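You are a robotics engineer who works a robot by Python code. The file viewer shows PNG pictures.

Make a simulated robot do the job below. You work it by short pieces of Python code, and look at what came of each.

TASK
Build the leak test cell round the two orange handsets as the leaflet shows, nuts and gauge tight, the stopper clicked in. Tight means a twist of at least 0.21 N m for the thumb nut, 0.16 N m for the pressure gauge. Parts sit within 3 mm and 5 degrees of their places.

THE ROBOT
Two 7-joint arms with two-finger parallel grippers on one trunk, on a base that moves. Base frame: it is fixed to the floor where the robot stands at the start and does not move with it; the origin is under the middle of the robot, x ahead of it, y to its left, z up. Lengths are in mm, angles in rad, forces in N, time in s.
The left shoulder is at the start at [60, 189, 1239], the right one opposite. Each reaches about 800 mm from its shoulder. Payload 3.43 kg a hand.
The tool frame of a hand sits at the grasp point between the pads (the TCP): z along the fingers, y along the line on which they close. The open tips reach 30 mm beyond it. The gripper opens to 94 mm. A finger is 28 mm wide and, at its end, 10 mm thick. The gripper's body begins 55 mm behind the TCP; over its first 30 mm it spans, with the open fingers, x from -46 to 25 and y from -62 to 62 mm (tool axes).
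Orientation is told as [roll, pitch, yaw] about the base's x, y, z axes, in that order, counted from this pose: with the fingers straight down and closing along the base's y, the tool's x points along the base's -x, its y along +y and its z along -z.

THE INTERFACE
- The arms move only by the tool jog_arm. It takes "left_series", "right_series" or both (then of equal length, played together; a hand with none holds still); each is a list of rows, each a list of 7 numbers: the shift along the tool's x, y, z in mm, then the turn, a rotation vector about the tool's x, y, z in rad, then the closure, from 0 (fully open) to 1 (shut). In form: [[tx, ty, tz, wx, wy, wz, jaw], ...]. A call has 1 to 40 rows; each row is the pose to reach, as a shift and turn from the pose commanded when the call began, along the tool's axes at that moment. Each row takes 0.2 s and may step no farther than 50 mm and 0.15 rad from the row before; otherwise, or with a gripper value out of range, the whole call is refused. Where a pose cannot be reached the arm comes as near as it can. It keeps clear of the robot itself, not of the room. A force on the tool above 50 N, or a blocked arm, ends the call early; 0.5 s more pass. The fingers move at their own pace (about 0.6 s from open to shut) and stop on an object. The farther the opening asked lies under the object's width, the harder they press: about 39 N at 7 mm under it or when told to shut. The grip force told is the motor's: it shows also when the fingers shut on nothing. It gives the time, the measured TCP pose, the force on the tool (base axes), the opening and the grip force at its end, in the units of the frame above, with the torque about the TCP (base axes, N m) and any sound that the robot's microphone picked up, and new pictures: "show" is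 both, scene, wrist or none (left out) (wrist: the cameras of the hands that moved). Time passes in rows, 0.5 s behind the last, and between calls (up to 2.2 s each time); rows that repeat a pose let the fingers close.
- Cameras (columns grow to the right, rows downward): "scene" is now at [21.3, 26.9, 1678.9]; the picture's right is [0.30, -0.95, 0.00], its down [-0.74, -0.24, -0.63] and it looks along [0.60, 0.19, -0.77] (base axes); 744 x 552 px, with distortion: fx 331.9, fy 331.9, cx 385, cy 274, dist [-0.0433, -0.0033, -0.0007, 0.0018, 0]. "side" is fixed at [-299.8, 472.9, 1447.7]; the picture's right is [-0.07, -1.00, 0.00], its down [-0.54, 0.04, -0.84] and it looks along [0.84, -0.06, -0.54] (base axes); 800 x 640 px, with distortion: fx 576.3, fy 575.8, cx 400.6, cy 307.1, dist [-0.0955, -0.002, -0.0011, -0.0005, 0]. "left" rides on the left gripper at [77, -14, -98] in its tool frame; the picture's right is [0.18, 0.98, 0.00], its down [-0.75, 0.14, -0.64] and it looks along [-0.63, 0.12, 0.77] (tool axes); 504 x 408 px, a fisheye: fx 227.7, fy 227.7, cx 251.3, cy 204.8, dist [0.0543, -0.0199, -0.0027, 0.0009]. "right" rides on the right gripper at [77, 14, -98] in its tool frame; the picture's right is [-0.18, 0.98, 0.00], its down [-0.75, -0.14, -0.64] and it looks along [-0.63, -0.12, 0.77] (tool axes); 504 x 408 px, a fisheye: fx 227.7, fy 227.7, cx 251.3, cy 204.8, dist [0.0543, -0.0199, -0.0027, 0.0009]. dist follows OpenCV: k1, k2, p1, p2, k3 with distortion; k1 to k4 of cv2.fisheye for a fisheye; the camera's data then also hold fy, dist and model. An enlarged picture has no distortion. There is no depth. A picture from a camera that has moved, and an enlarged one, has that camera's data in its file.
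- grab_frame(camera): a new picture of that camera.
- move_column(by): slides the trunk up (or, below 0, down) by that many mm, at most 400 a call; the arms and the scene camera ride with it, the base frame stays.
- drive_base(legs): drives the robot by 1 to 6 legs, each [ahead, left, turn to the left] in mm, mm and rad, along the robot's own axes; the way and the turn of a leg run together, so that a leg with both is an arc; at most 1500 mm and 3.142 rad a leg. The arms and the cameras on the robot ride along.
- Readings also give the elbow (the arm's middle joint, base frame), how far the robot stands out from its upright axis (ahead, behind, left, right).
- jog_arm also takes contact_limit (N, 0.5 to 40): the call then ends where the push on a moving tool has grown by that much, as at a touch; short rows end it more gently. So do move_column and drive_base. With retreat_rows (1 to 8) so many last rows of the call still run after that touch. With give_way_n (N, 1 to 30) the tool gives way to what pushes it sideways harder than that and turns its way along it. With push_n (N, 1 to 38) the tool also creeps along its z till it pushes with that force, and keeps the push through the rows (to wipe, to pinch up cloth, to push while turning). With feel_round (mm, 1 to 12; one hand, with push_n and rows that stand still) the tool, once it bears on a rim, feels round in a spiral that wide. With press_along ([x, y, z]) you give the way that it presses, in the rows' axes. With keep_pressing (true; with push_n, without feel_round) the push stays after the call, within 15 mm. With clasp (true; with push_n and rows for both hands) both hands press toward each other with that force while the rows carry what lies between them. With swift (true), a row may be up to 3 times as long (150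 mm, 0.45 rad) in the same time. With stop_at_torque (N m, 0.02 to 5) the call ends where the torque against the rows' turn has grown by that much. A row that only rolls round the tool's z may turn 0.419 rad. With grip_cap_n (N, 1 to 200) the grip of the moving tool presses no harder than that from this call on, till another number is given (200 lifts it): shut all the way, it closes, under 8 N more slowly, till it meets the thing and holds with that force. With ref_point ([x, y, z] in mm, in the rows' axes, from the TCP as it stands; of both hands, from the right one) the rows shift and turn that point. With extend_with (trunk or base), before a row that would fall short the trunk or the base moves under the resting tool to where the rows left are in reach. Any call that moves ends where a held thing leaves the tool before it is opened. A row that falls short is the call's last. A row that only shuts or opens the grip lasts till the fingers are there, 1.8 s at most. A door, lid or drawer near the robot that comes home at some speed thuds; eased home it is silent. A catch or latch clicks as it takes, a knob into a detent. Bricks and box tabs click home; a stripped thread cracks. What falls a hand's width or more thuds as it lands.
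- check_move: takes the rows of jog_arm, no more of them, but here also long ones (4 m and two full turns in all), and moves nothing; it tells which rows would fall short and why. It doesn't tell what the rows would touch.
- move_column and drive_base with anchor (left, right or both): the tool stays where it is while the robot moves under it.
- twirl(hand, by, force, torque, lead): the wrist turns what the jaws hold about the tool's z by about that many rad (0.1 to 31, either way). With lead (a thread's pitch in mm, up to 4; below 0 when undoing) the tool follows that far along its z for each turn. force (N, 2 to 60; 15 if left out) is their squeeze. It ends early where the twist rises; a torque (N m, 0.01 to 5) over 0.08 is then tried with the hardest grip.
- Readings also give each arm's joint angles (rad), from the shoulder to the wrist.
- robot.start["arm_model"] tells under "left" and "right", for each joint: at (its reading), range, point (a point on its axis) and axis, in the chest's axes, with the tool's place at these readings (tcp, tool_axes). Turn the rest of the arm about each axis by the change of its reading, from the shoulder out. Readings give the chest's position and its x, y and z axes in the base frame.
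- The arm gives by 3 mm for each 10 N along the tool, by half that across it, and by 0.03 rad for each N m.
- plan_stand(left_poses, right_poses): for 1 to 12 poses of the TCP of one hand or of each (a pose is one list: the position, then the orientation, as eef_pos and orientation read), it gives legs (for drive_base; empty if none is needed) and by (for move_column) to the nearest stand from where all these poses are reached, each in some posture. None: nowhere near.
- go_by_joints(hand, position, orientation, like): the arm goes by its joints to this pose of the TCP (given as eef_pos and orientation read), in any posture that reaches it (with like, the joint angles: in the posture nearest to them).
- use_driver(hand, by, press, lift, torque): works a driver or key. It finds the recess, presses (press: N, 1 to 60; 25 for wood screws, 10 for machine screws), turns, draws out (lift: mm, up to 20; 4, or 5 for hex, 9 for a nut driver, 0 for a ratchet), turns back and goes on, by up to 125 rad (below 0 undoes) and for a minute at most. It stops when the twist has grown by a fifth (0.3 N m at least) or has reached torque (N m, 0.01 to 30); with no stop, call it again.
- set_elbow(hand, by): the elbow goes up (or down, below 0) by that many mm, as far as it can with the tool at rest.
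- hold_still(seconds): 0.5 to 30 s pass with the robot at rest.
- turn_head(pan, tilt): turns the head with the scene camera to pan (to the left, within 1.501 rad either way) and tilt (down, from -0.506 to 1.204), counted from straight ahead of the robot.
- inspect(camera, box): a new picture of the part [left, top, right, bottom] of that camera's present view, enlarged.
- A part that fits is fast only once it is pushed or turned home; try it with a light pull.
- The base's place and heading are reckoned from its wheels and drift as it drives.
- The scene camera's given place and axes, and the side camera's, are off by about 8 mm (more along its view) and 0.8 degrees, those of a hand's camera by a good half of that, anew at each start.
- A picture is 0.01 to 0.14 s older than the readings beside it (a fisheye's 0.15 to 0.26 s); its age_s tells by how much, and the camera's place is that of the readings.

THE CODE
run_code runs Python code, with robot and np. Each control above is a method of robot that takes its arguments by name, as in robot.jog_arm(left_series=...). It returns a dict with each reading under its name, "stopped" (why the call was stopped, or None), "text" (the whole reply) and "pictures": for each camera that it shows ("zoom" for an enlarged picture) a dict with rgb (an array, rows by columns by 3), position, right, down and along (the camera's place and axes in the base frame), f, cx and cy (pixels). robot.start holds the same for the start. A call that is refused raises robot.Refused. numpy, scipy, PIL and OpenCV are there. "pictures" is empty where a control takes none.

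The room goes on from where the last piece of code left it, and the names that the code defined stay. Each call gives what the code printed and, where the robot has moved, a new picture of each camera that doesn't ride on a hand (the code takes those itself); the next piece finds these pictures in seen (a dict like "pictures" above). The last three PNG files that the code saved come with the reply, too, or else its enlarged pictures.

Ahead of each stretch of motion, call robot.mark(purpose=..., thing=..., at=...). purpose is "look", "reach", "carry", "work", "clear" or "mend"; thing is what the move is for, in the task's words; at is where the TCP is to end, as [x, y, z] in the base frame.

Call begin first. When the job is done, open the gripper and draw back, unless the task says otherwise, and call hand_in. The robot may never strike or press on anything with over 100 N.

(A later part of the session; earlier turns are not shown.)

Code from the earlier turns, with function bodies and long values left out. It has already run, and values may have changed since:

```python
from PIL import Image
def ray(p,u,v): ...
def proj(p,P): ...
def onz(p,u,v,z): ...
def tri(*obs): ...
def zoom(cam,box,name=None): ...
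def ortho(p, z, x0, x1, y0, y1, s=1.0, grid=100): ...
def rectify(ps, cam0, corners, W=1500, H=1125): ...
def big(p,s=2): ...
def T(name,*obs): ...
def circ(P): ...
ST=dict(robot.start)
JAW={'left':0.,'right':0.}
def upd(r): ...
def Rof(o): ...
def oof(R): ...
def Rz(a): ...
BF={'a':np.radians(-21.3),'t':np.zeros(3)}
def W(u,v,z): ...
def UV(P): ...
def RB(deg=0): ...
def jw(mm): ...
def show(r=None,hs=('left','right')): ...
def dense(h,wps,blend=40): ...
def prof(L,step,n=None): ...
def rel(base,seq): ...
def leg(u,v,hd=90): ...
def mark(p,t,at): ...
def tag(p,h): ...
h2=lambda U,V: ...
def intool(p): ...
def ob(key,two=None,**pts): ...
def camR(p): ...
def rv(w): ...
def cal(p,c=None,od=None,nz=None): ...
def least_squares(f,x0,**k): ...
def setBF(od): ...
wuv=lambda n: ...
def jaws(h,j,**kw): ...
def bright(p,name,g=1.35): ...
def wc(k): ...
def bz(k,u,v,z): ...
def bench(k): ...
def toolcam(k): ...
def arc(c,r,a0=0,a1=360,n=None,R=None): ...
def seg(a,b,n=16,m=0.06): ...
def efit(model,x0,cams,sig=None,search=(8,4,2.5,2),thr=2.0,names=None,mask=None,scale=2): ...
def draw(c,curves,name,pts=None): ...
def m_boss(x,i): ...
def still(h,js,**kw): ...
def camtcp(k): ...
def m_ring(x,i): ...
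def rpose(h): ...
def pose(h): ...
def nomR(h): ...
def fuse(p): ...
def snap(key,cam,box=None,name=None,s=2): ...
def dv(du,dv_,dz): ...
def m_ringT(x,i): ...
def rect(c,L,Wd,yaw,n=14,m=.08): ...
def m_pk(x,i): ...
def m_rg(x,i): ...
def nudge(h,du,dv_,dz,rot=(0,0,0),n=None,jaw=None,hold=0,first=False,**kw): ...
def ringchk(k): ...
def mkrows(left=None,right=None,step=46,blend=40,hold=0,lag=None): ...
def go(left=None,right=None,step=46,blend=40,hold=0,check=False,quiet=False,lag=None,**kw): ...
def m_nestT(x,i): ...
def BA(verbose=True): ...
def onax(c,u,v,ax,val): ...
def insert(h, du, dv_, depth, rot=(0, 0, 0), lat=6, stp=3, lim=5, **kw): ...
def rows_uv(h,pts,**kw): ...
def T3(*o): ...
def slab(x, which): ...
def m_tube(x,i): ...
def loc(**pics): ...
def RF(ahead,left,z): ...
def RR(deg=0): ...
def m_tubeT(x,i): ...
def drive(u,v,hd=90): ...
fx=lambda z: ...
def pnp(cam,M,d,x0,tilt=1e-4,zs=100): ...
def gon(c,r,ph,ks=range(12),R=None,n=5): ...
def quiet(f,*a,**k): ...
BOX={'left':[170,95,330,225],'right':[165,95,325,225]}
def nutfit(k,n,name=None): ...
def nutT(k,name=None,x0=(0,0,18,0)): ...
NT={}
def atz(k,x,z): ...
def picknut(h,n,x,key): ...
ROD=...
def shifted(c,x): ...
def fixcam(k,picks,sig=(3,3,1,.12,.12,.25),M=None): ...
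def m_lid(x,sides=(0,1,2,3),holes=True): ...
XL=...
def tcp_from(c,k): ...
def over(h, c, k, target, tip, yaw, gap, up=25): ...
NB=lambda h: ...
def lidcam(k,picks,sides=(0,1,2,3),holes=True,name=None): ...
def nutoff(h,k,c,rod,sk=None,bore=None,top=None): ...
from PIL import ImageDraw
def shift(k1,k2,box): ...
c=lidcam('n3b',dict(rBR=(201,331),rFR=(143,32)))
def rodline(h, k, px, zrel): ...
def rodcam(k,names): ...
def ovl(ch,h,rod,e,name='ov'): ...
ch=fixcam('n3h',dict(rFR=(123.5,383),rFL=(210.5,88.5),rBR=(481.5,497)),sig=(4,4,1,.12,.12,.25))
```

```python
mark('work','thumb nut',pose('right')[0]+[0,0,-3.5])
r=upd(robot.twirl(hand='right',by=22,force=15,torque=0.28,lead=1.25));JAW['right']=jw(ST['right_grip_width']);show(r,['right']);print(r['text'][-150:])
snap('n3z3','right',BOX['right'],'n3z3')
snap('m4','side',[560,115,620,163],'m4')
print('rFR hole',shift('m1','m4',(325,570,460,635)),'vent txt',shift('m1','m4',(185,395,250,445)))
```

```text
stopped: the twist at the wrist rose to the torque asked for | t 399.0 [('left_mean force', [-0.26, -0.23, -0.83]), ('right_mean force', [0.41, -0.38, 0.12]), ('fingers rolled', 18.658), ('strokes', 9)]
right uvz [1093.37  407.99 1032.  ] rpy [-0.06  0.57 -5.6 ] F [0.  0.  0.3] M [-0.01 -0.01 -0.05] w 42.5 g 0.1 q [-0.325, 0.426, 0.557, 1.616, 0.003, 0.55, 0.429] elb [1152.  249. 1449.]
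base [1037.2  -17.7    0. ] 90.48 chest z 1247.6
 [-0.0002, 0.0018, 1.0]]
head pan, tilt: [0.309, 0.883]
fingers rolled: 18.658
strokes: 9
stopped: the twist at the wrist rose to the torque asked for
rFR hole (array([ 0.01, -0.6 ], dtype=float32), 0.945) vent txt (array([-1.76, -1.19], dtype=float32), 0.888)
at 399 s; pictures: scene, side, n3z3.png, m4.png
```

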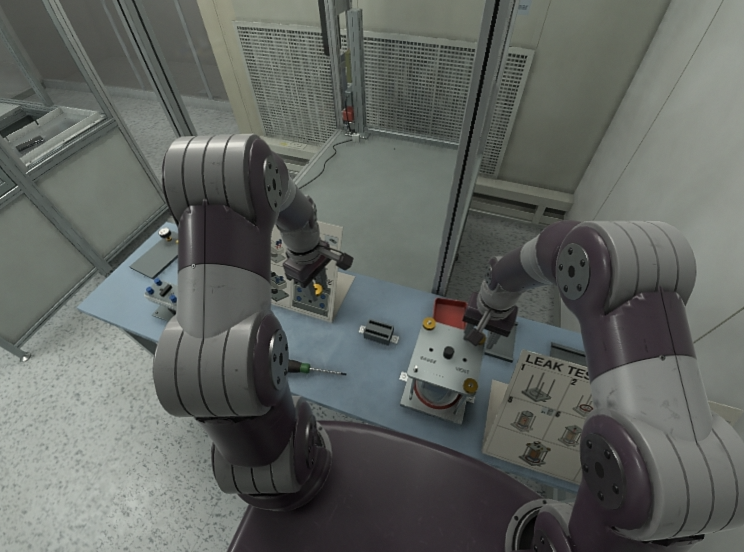

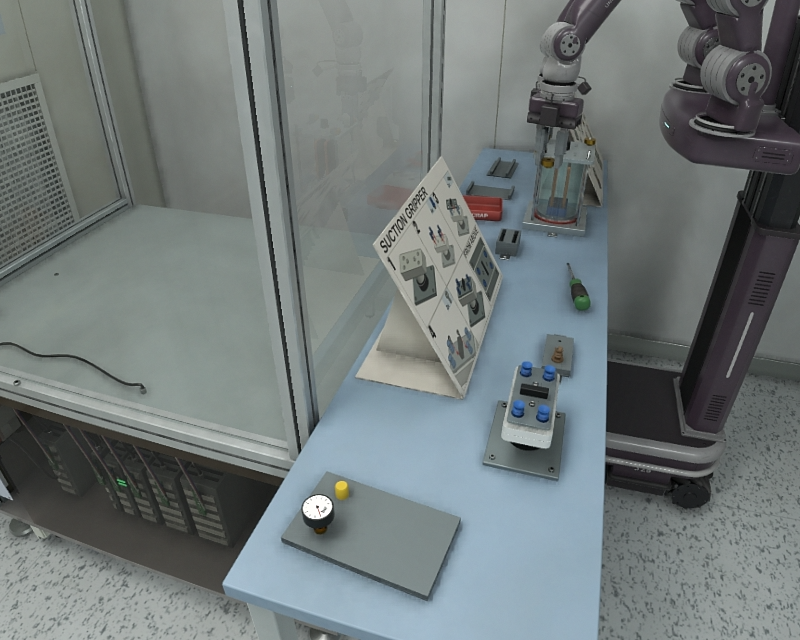

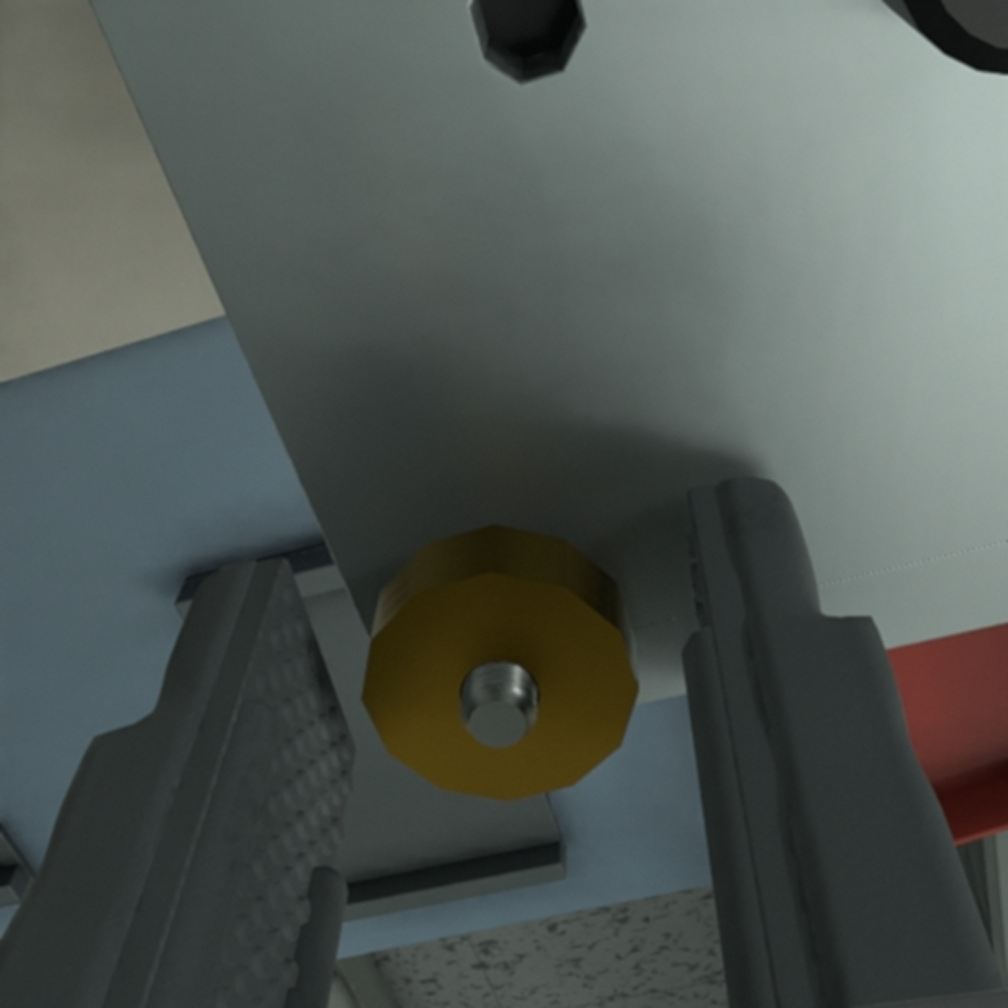

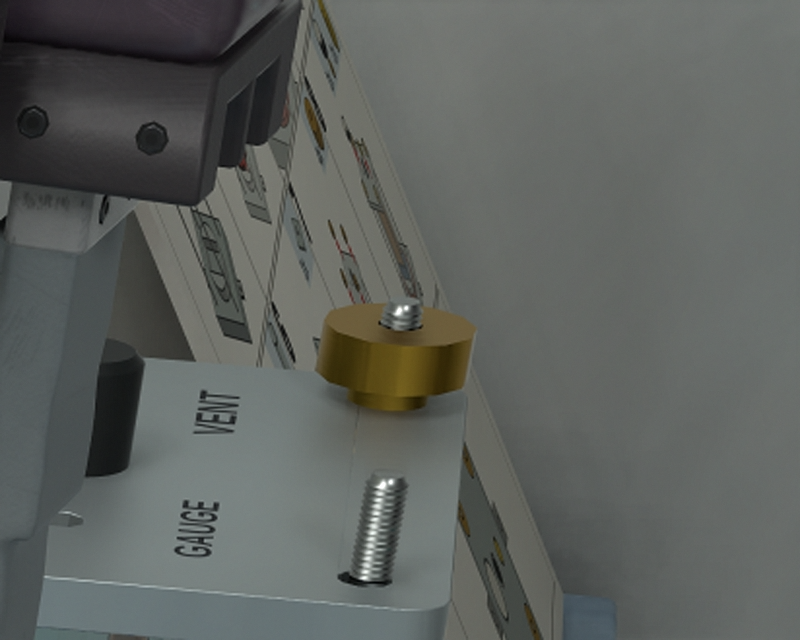

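```python
NTr=nutT('n3z3',None,x0=(0,0,17,0));print('nut in right tool',NTr)
pr=UV(pose('right')[0]);ERR_R=pr+Rz(-BF['a'])@pose('right')[1]@NTr[:3]-ROD['rBL'];print('right reading of nut top - rod',ERR_R)
Rt=RB(77);tg=W(*(ROD['rFR']+[2.5,0,7.5]))-Rt@NB('left')
mark('carry','thumb nut',tg)
L=[(W(915,312,1090),Rt),(tg+[0,0,22],),(tg,)]
Rr=[(W(pr[0],pr[1],1080),pose('right')[1]),(W(1115,412,1122),),(W(1175,420,1128),RB(0))]
go(left=L,right=Rr,check=True)
r=go(left=L,right=Rr,step=32,blend=15,hold=2,lag=dict(left=1))
snap('n4z','left',BOX['left'],'n4z');NT['left']=nutT('n4z',None,x0=NT['left'])
snap('n4b','left',None,None)
snap('n4s','side',[565,122,610,158],'n4s')
snap('n4h','scene',[385,308,505,398],'n4h');print({n:proj(bench('n4h'),ROD[n])[0].round(1) for n in ROD})
```

```text
fit [-0.19 -0.69 17.23 -6.82] n 65 med px 0.16 sd [0.1  0.04 0.15 0.6 ]
nut in right tool [-0.186 -0.694 17.228 -6.816]
right reading of nut top - rod [ 4.511  1.116 -3.714]
least hand distance 228
9 rows; every row is in reach
least hand distance 235
stopped: None | t 402.9 [('left_mean force', [-0.08, -0.05, -0.81]), ('right_mean force', [-0.01, -0.06, 0.07]), ("left joints allow a turn about the tool's z of", [4.712, -1.047]), ("right joints allow a turn about the tool's z of", [2.793, -3.142])]
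left uvz [ 979.63  292.39 1058.5 ] rpy [-0.11  0.06 77.14] F [-0.4 -0.  -0.2] M [ 0.02 -0.03 -0.04] w 27.6 g 39.0 q [-0.501, 0.08, 0.661, 1.995, 0.002, 0.403, 1.838] elb [ 915.  167. 1499.]
right uvz [1175.47  418.63 1127.  ] rpy [-0.06 -0.46  0.19] F [ 0.3 -0.6  0.2] M [-0.02 -0.02  0.03] w 42.5 g 0.0 q [-0.117, 0.227, 0.457, 1.688, 0.0, 0.761, 0.122] elb [1198.  207. 1500.]
base [1037.3  -17.7    0. ] 90.48 chest z 1246.7
fit [-0.99 -0.14 17.87  1.6 ] n 70 med px 0.09 sd [0.11 0.03 0.16 0.66]
{'rFR': array([182.8, 356.8]), 'rBR': array([516.5, 462.1]), 'rBL': array([569. , 169.3]), 'rFL': array([264. ,  82.5])}
at 403 s; pictures: scene, side, n4z.png, n4s.png, n4h.png
```

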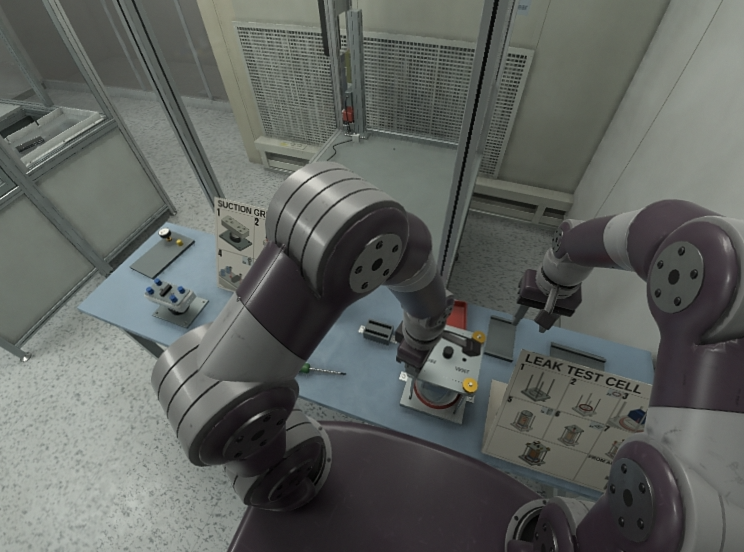

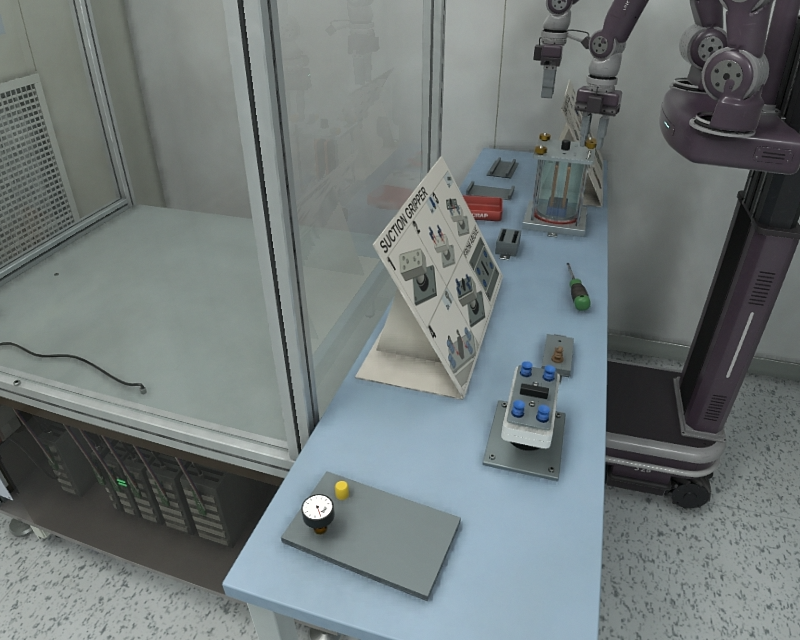

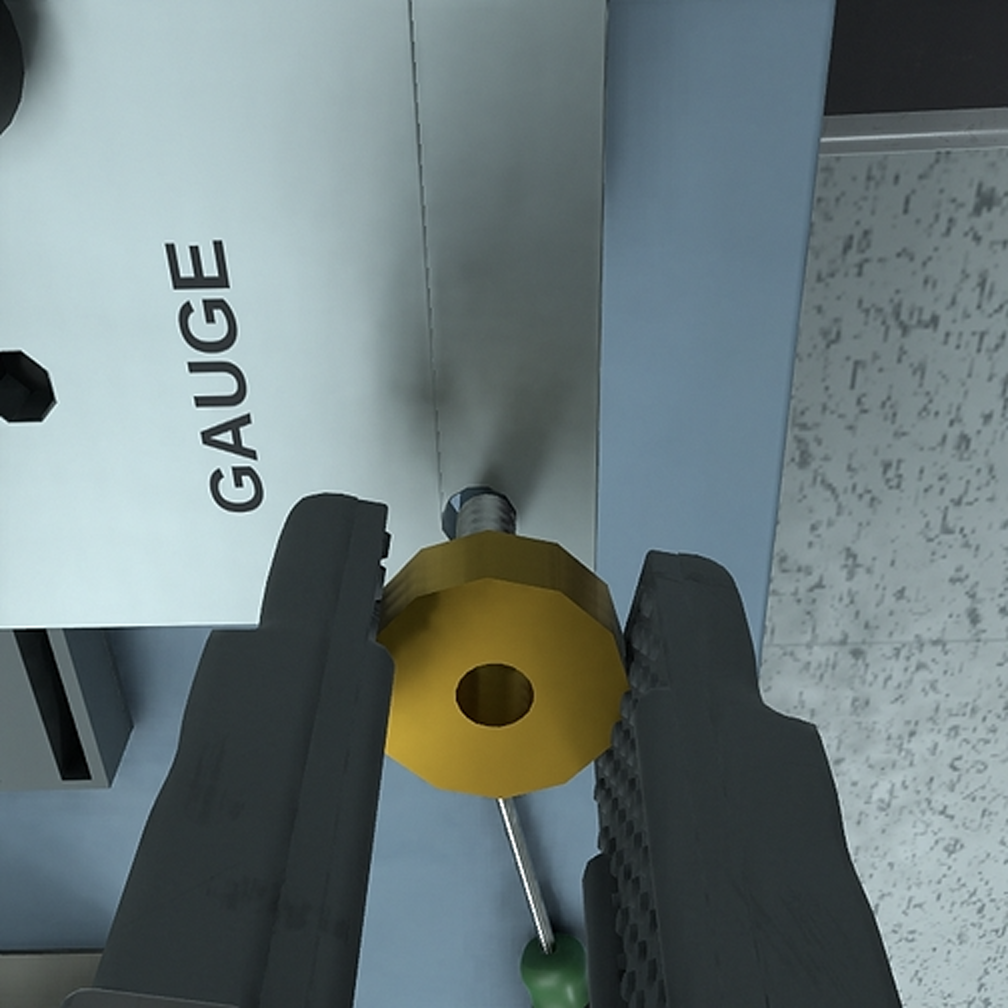

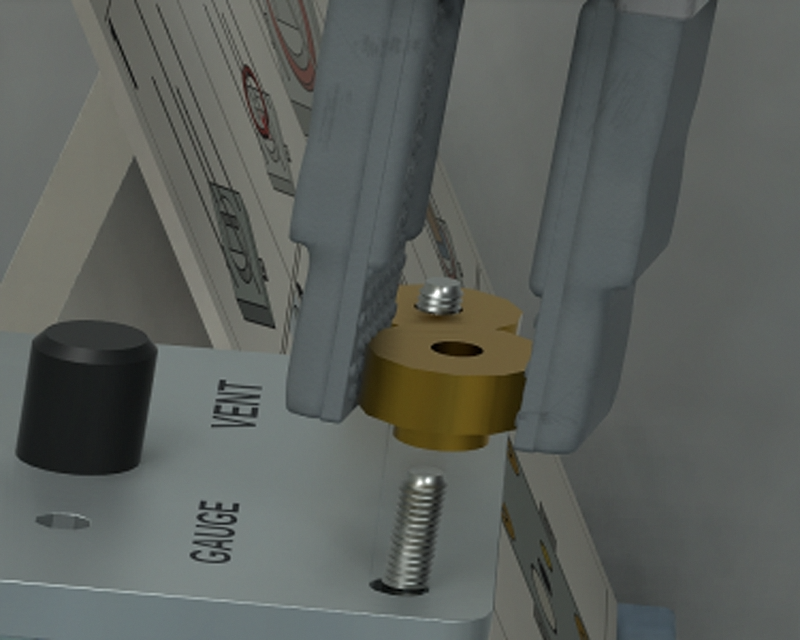

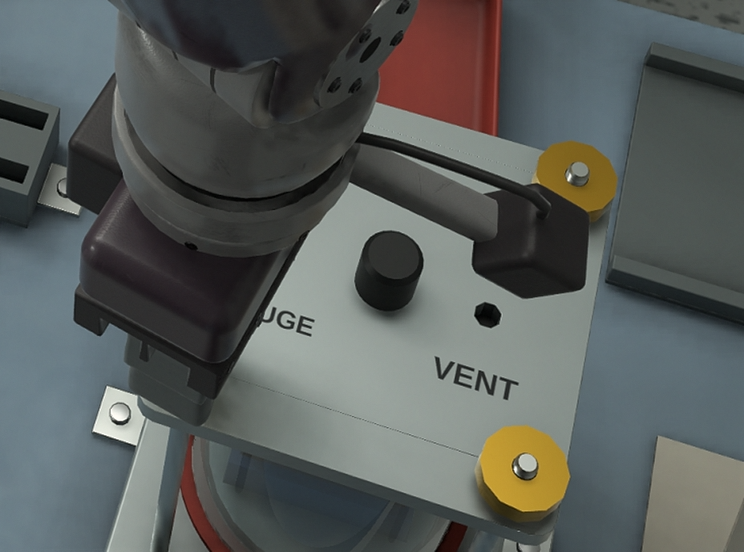

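```python
c=lidcam('n4b',{});e=nutoff('left','n4b',c,'rFR','n4s',(457,348),(428,471))
print(rodline('left','n4z',(486.5,520),25))
def feat(h,k,px,nb,zrel):
    c=bench(k);t,R=tcp_from(c,k);f=t+R@nb;return (f-onz(c,*h2(*px),f[2]-zrel))[:2]
a=feat('left','n2z',(494,466),np.array([-.26,-.18,19.85+15.8]),6+21)
for z in(5.5,6,6.5,7): print(z,feat('left','n4z',(486,495),NB('left'),z+21)-a+[-2.4,.1])
```

```text
fit [-3.72 -2.13 -1.11  0.04 -0.02  0.17] n 118 med px 0.21 sd [0.33 0.27 0.22 0.09 0.09 0.08]
hand: foot-rod [-0.238 -1.97   5.168] tilt [0.1  0.12]
side [-0.238 -1.055  5.542]
[-0.052 -1.527]
5.5 [-0.237 -0.943]
6 [ 0.015 -0.964]
6.5 [ 0.267 -0.985]
7 [ 0.519 -1.006]
at 403 s; pictures: none, as the robot has not moved
```

```python
mark('carry','thumb nut',pose('left')[0]+dv(.15,1,-22))
r=insert('left',0.15,1.0,24,lat=3,stp=1.5,lim=3.5)
snap('n4s2','side',[565,122,610,158],'n4s2')
```

```text
stopped: stopped in row 16 (left hand): the force on the tool changed by as much as was asked; the commanded pose now lies on the row's line, as far along as the tool got | t 406.9 [("left joints allow a turn about the tool's z of", [4.712, -1.047]), ('stopped in row 16 (left hand)', "the force on the tool changed by as much as was asked; the commanded pose now lies on the row's line, as far along as the tool got")]
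left uvz [ 979.45  293.49 1036.1 ] rpy [-0.23  0.06 77.14] F [ 1.4  0.6 -1.9] M [ 0.05 -0.07  0.02] w 27.2 g 39.3 q [-0.499, 0.134, 0.7, 1.97, 0.0, 0.332, 1.838] elb [ 921.  183. 1488.]
base [1037.3  -17.7    0. ] 90.48 chest z 1246.7
at 407 s; pictures: scene, side, n4s2.png
```

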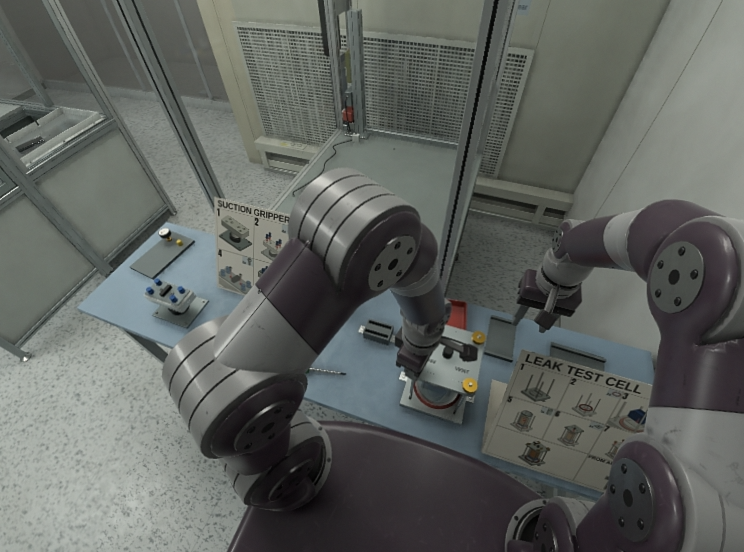

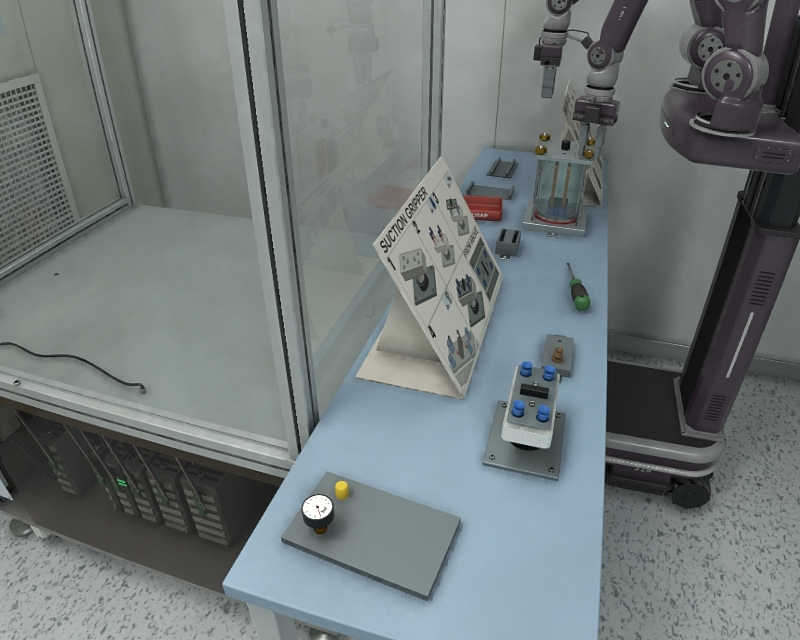

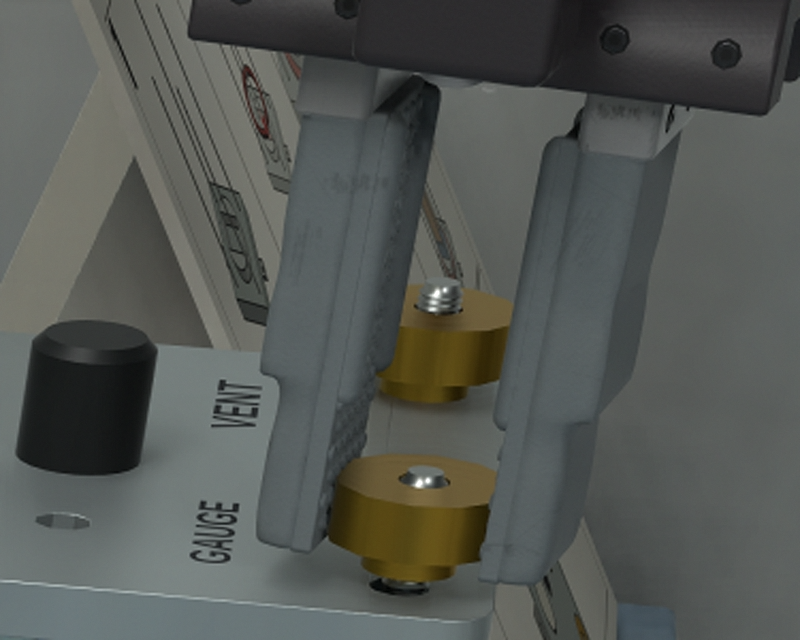

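```python
mark('work','thumb nut',pose('left')[0]+[0,0,-3.5])
r=upd(robot.twirl(hand='left',by=22,force=15,torque=0.28,lead=1.25));JAW['left']=jw(ST['left_grip_width']);show(r,['left']);print(r['text'][-150:])
snap('n4z3','left',BOX['left'],'n4z3')
snap('m5w','side',[500,105,640,217],'m5w')
```

```text
stopped: the twist at the wrist rose to the torque asked for | t 456.3 [('left_mean force', [-0.58, -0.1, -0.85]), ('right_mean force', [0.19, 0.18, 0.12]), ('fingers rolled', 18.658), ('strokes', 9)]
left uvz [ 980.44  294.27 1034.2 ] rpy [ -0.23   0.92 -31.95] F [-0.7  0.5  0.6] M [-0.02  0.   -0.01] w 42.5 g 0.0 q [-0.497, 0.188, 0.639, 1.99, 0.007, 0.34, -0.077] elb [ 924.  191. 1485.]
base [1037.3  -17.7    0. ] 90.48 chest z 1246.7
, [0.0008, 0.0011, 1.0]]
head pan, tilt: [0.309, 0.883]
fingers rolled: 18.658
strokes: 9
stopped: the twist at the wrist rose to the torque asked for
at 456 s; pictures: scene, side, n4z3.png, m5w.png
```

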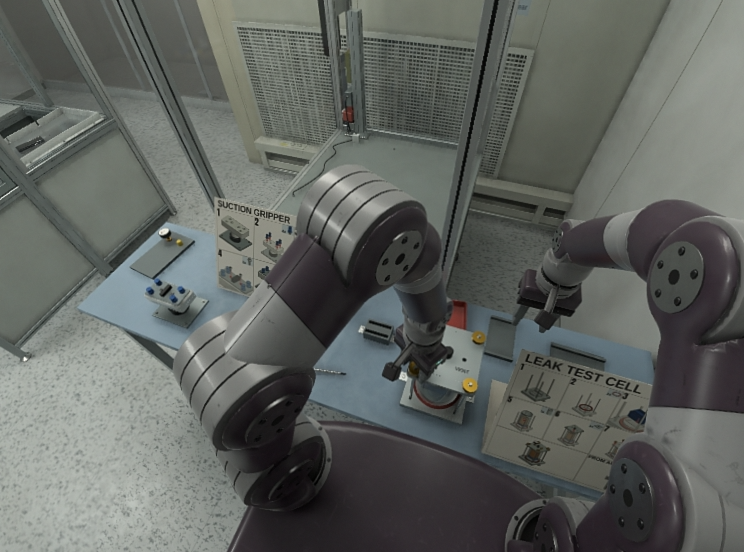

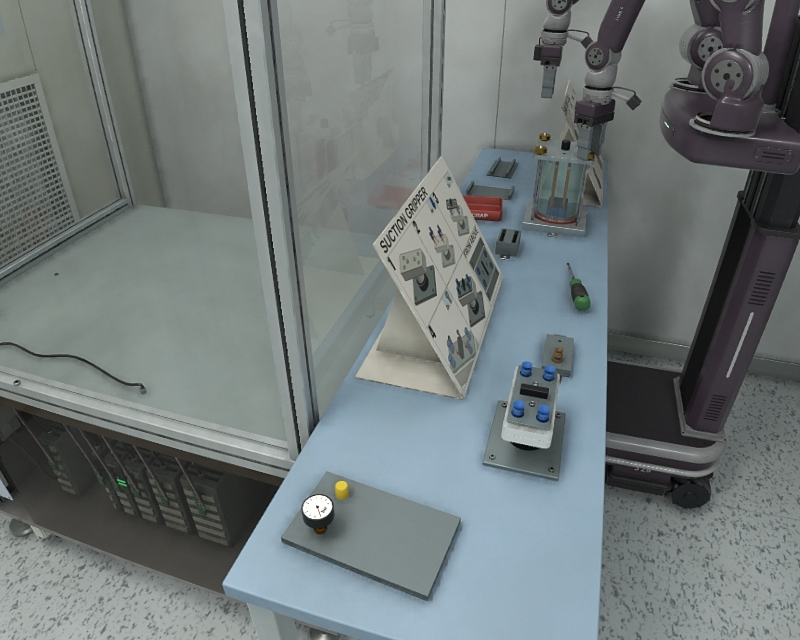

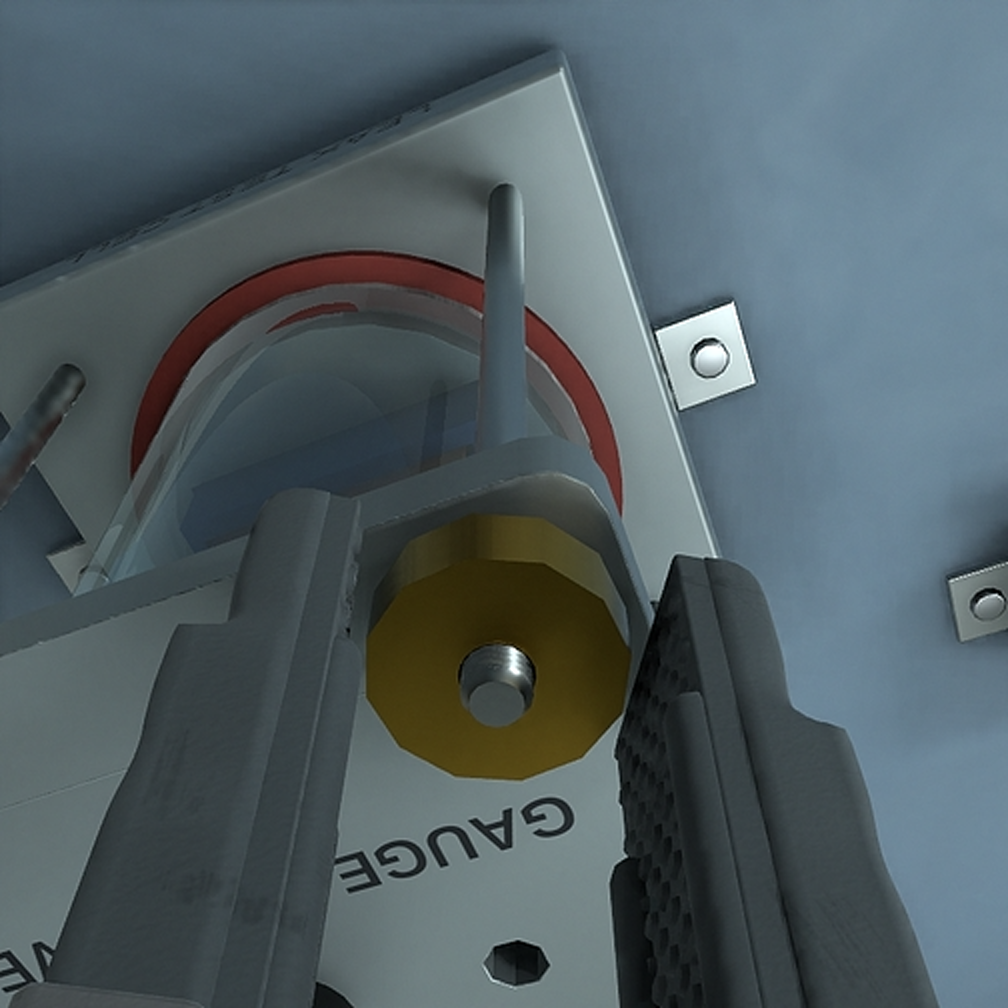

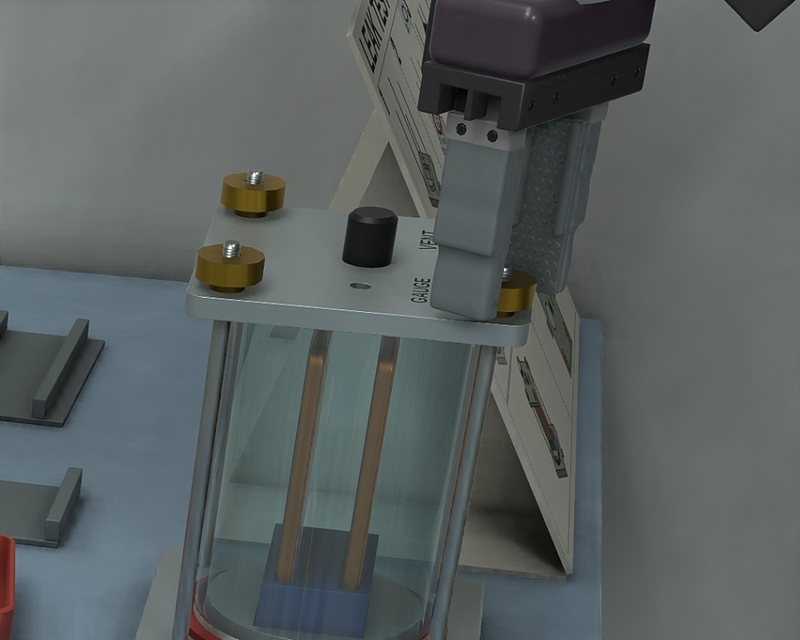

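```python
NTl=nutT('n4z3',None,x0=(0,0,20,8));pl=UV(pose('left')[0]);ERR_L=pl+Rz(-BF['a'])@pose('left')[1]@NTl[:3]-ROD['rFR'];print('left reading of nut top - rod',ERR_L)
t=ROD['rBR']+[3.8,.6,0]
mark('reach','thumb nut',W(t[0],t[1],1033))
L=[(W(pl[0],pl[1],1068),pose('left')[1]),(W(925,335,1092),RB(-32)),(W(890,410,1092),)]
Rr=[(W(1120,335,1122),RB(0)),(W(t[0],t[1],1085),),(W(t[0],t[1],1056),)]
go(left=L,right=Rr,check=True)
r=go(left=L,right=Rr,step=30,blend=15,hold=1,lag=dict(right=3))
def nutat(h,k,rod,name=None):
    snap(k,h,BOX[h]);c=toolcam(k);p,R=pose(h);x0=R.T@(W(*(ROD[rod]+[3.8,.8,-4]))-p)
    x=efit(lambda x,i:[arc(x,14.85,0,355,72)],x0,[c],sig=(5,5,1),search=(12,8,5,3),names=name)
    e=Rz(-BF['a'])@R@x;print('nut top from TCP',e);return e
e=nutat('right','k1','rBR',['k1f'])
```

```text
fit [ 1.28 -0.26 18.27 -6.4 ] n 65 med px 0.22 sd [0.12 0.03 0.18 0.62]
left reading of nut top - rod [ 4.924  1.111 -2.268]
least hand distance 189
7 rows; every row is in reach
least hand distance 232
stopped: None | t 459.3 [("left joints allow a turn about the tool's z of", [2.443, -3.316]), ("right joints allow a turn about the tool's z of", [2.443, -3.491])]
left uvz [ 888.46  408.48 1092.5 ] rpy [ -0.06  -0.06 -32.12] F [ 0.3  0.1 -0.4] M [-0.    0.03 -0.02] w 42.5 g 0.0 q [-0.126, 0.288, 0.459, 1.745, 0.002, 0.649, -0.447] elb [ 863.  218. 1491.]
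right uvz [1092.46  292.24 1057.5 ] rpy [-0.11  0.11  0.08] F [-0.1  0.6  0.2] M [ 0.04 -0.01 -0.02] w 42.5 g 0.1 q [-0.471, 0.07, 0.672, 2.007, -0.003, 0.393, 0.482] elb [1155.  172. 1498.]
base [1037.3  -17.7    0. ] 90.48 chest z 1246.0
fit [ 0.2  -1.85 44.17] n 72 med px 0.48 sd [0.12 0.04 0.2 ]
nut top from TCP [  1.923  -0.246 -44.163]
at 459 s; pictures: scene, side, k1f.png
```

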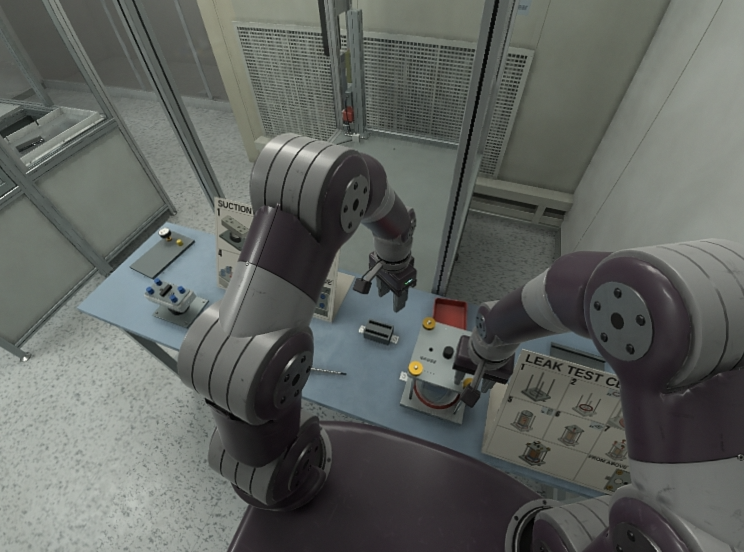

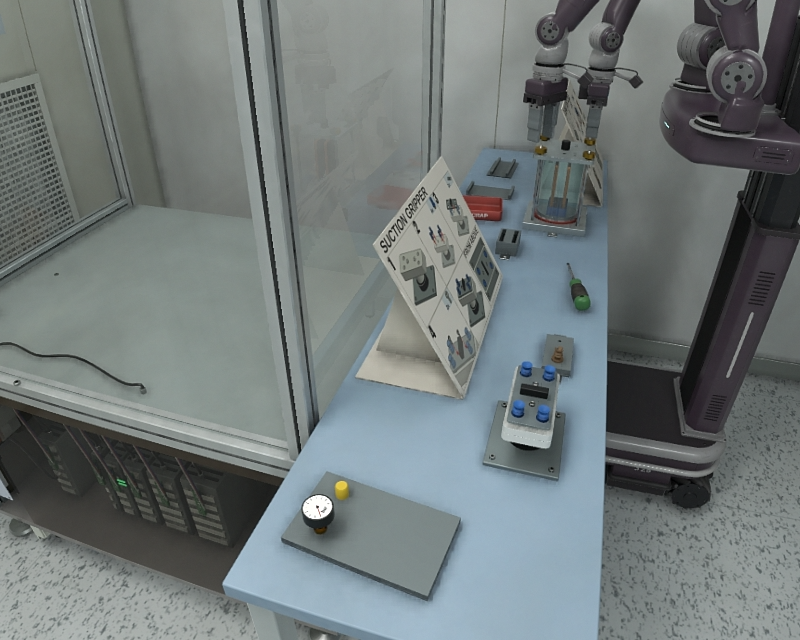

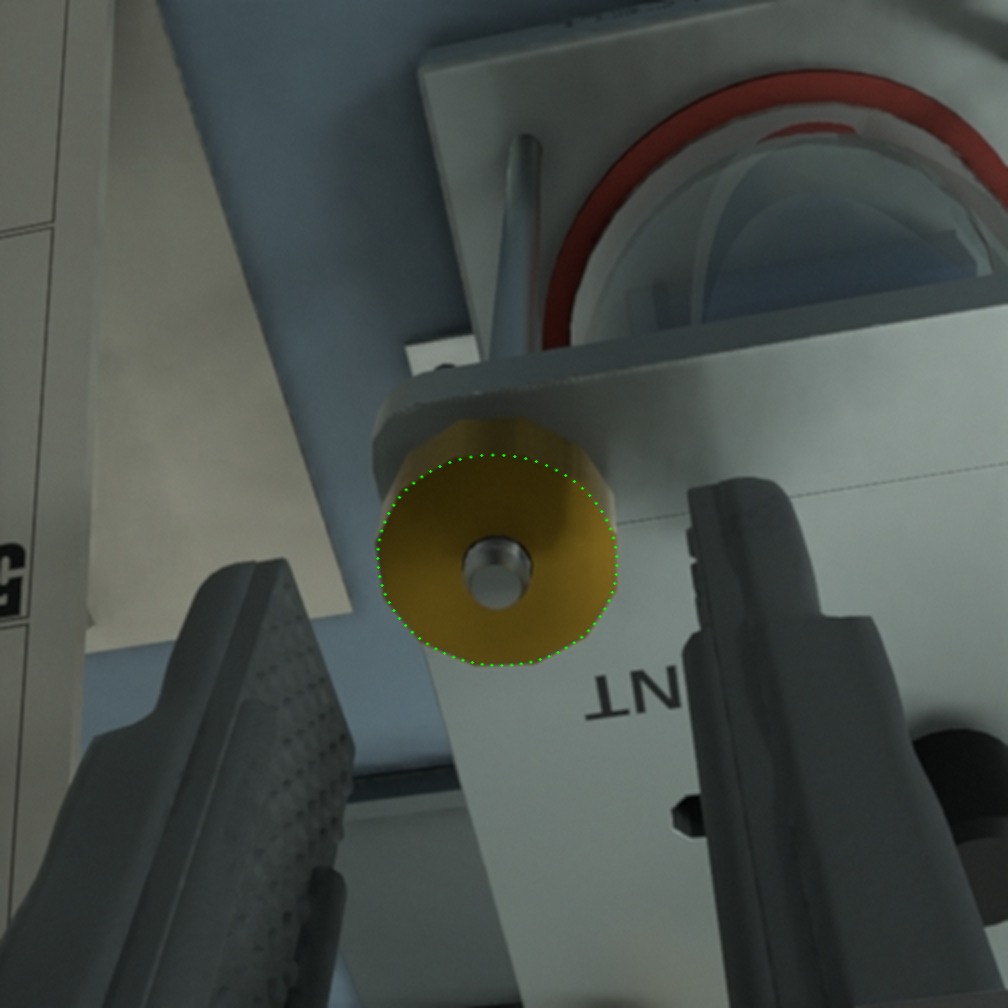

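```python
r=nudge('right',1.6,-0.4,-25.5,n=3,first=True,jaw=jw(38),hold=0)
assert r['stopped'] is None
snap('m6a','side',[560,115,620,163])
mark('work','thumb nut',pose('right')[0]+[0,0,-.5])
r=upd(robot.twirl(hand='right',by=6,force=15,torque=0.28,lead=1.25));JAW['right']=jw(ST['right_grip_width']);show(r,['right']);print(r['text'][-150:])
snap('k1b','right',BOX['right'],'k1b')
snap('m6w','side',[500,105,640,217],'m6w')
```

```text
stopped: None | t 460.2 [("right joints allow a turn about the tool's z of", [2.443, -3.491])]
right uvz [1094.86  292.35 1030.  ] rpy [-0.11  0.11  0.08] F [-1.6  0.2  0.4] M [-0.03  0.04  0.02] w 37.6 g 0.0 q [-0.464, 0.131, 0.719, 1.981, -0.003, 0.311, 0.475] elb [1147.  189. 1483.]
base [1037.3  -17.7    0. ] 90.48 chest z 1246.0
stopped: the twist at the wrist rose to the torque asked for | t 481.5 [('left_mean force', [0.13, 0.07, -0.43]), ('right_mean force', [-0.47, 0.15, -0.16]), ('fingers rolled', 2.583), ('strokes', 5)]
right uvz [1094.7   293.68 1030.7 ] rpy [ 0.23  0.4  86.76] F [ 0.1  0.7 -0.8] M [ 0.02 -0.02 -0.03] w 42.2 g 0.2 q [-0.468, 0.161, 0.682, 1.998, -0.016, 0.304, -1.021] elb [1146.  191. 1484.]
base [1037.3  -17.7    0. ] 90.48 chest z 1246.0
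], [0.0002, 0.0013, 1.0]]
head pan, tilt: [0.309, 0.883]
fingers rolled: 2.583
strokes: 5
stopped: the twist at the wrist rose to the torque asked for
at 481 s; pictures: scene, side, k1b.png, m6w.png
```

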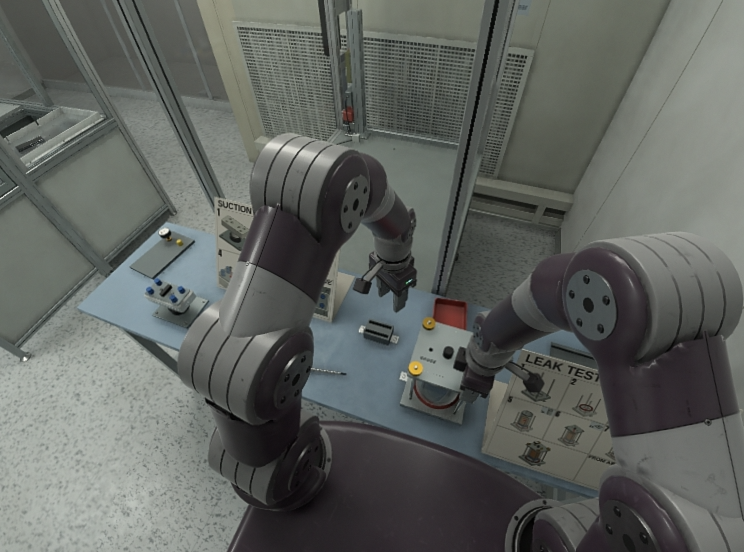

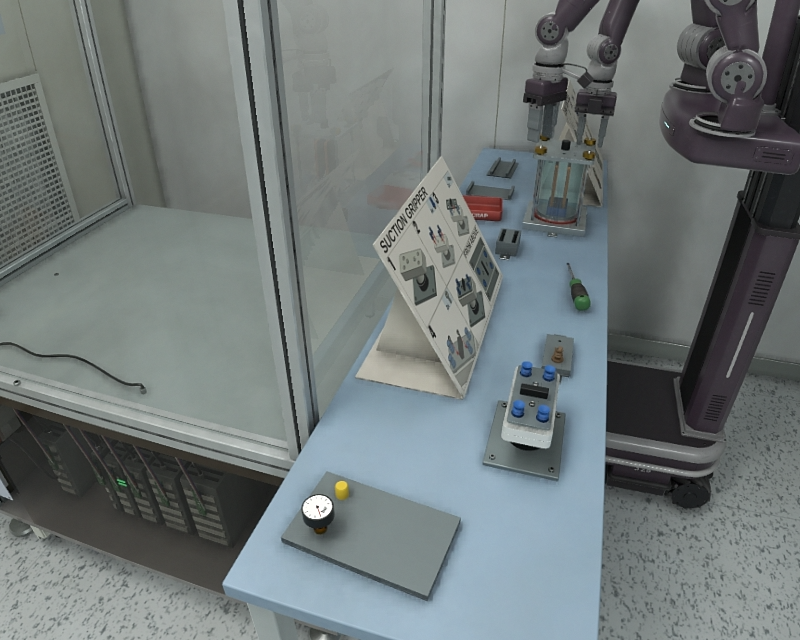

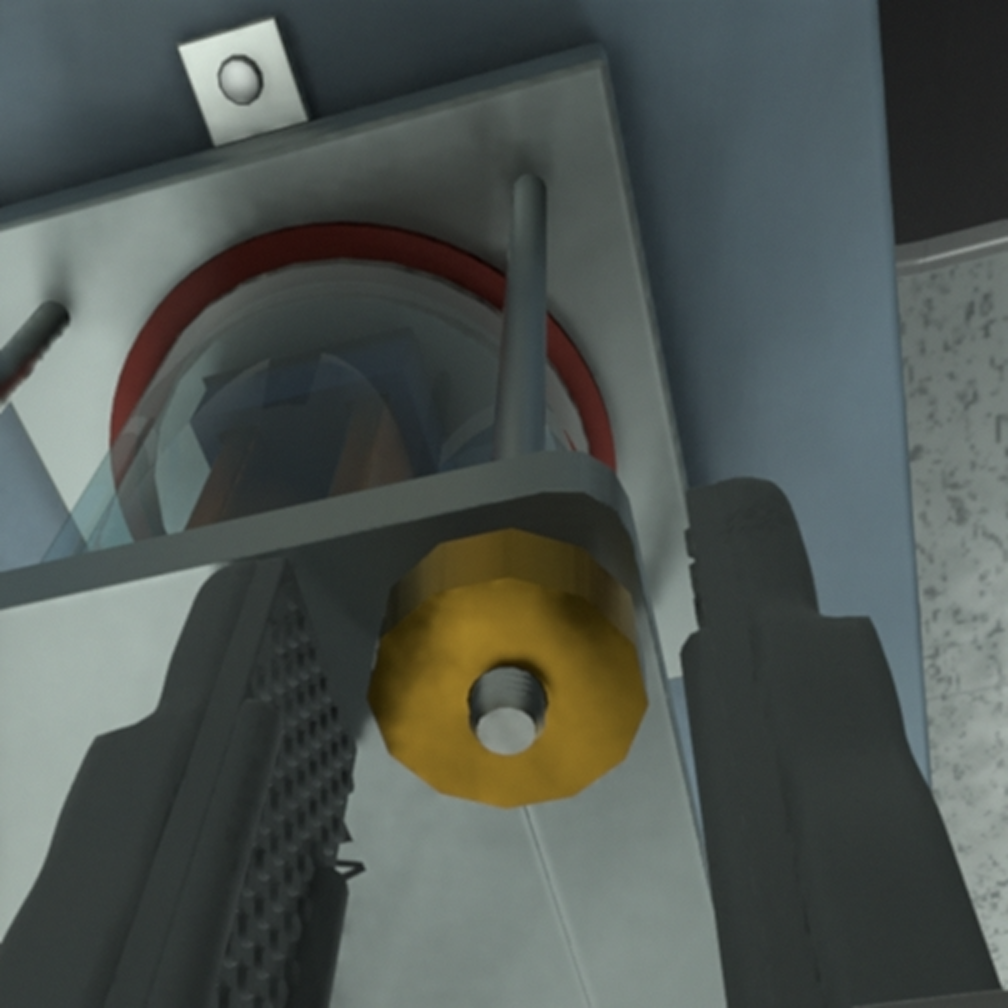

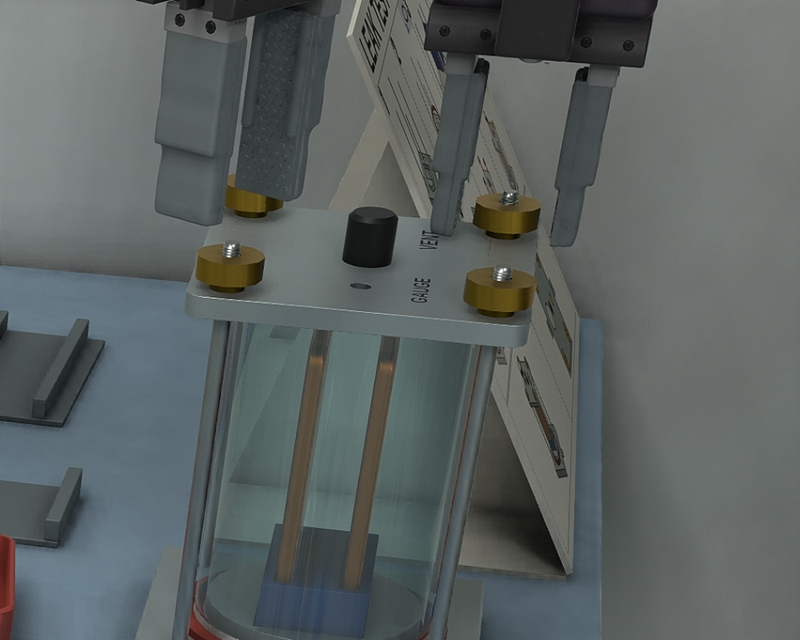

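```python
pr=UV(pose('right')[0]);t=ROD['rBL']+[3.8,.6,0]
mark('reach','thumb nut',W(t[0],t[1],1033))
L=[(W(895,305,1088),RB(-32))]
Rr=[(W(pr[0],pr[1],1068),pose('right')[1]),(W(t[0],t[1],1072),RB(87)),(W(t[0],t[1],1056),)]
r=go(left=L,right=Rr,step=28,blend=12,hold=1)
e=nutat('right','k3','rBL',['k3f'])
snap('ph0','scene',[385,308,505,398],'ph0')
```

```text
least hand distance 203
stopped: None | t 483.7 [("left joints allow a turn about the tool's z of", [2.618, -3.316]), ("right joints allow a turn about the tool's z of", [4.189, -1.745])]
left uvz [ 893.59  306.14 1086.1 ] rpy [ -0.06  -0.06 -32.12] F [-0.1  0.2 -0.3] M [-0.03 -0.01  0.02] w 42.5 g 0.0 q [-0.195, 0.009, 0.571, 2.101, 0.003, 0.461, -0.377] elb [ 867.  154. 1520.]
right uvz [1094.27  408.74 1054.5 ] rpy [-0.11 -0.06 86.71] F [ 0.8  0.4 -0.6] M [ 0.02 -0.   -0.04] w 42.2 g 0.0 q [-0.326, 0.386, 0.508, 1.66, -0.002, 0.586, -1.178] elb [1156.  237. 1469.]
base [1037.3  -17.7    0. ] 90.48 chest z 1246.0
fit [ 0.52 -0.31 42.76] n 72 med px 0.52 sd [0.12 0.05 0.21]
nut top from TCP [  0.528   0.405 -42.761]
at 484 s; pictures: scene, side, k3f.png, ph0.png
```

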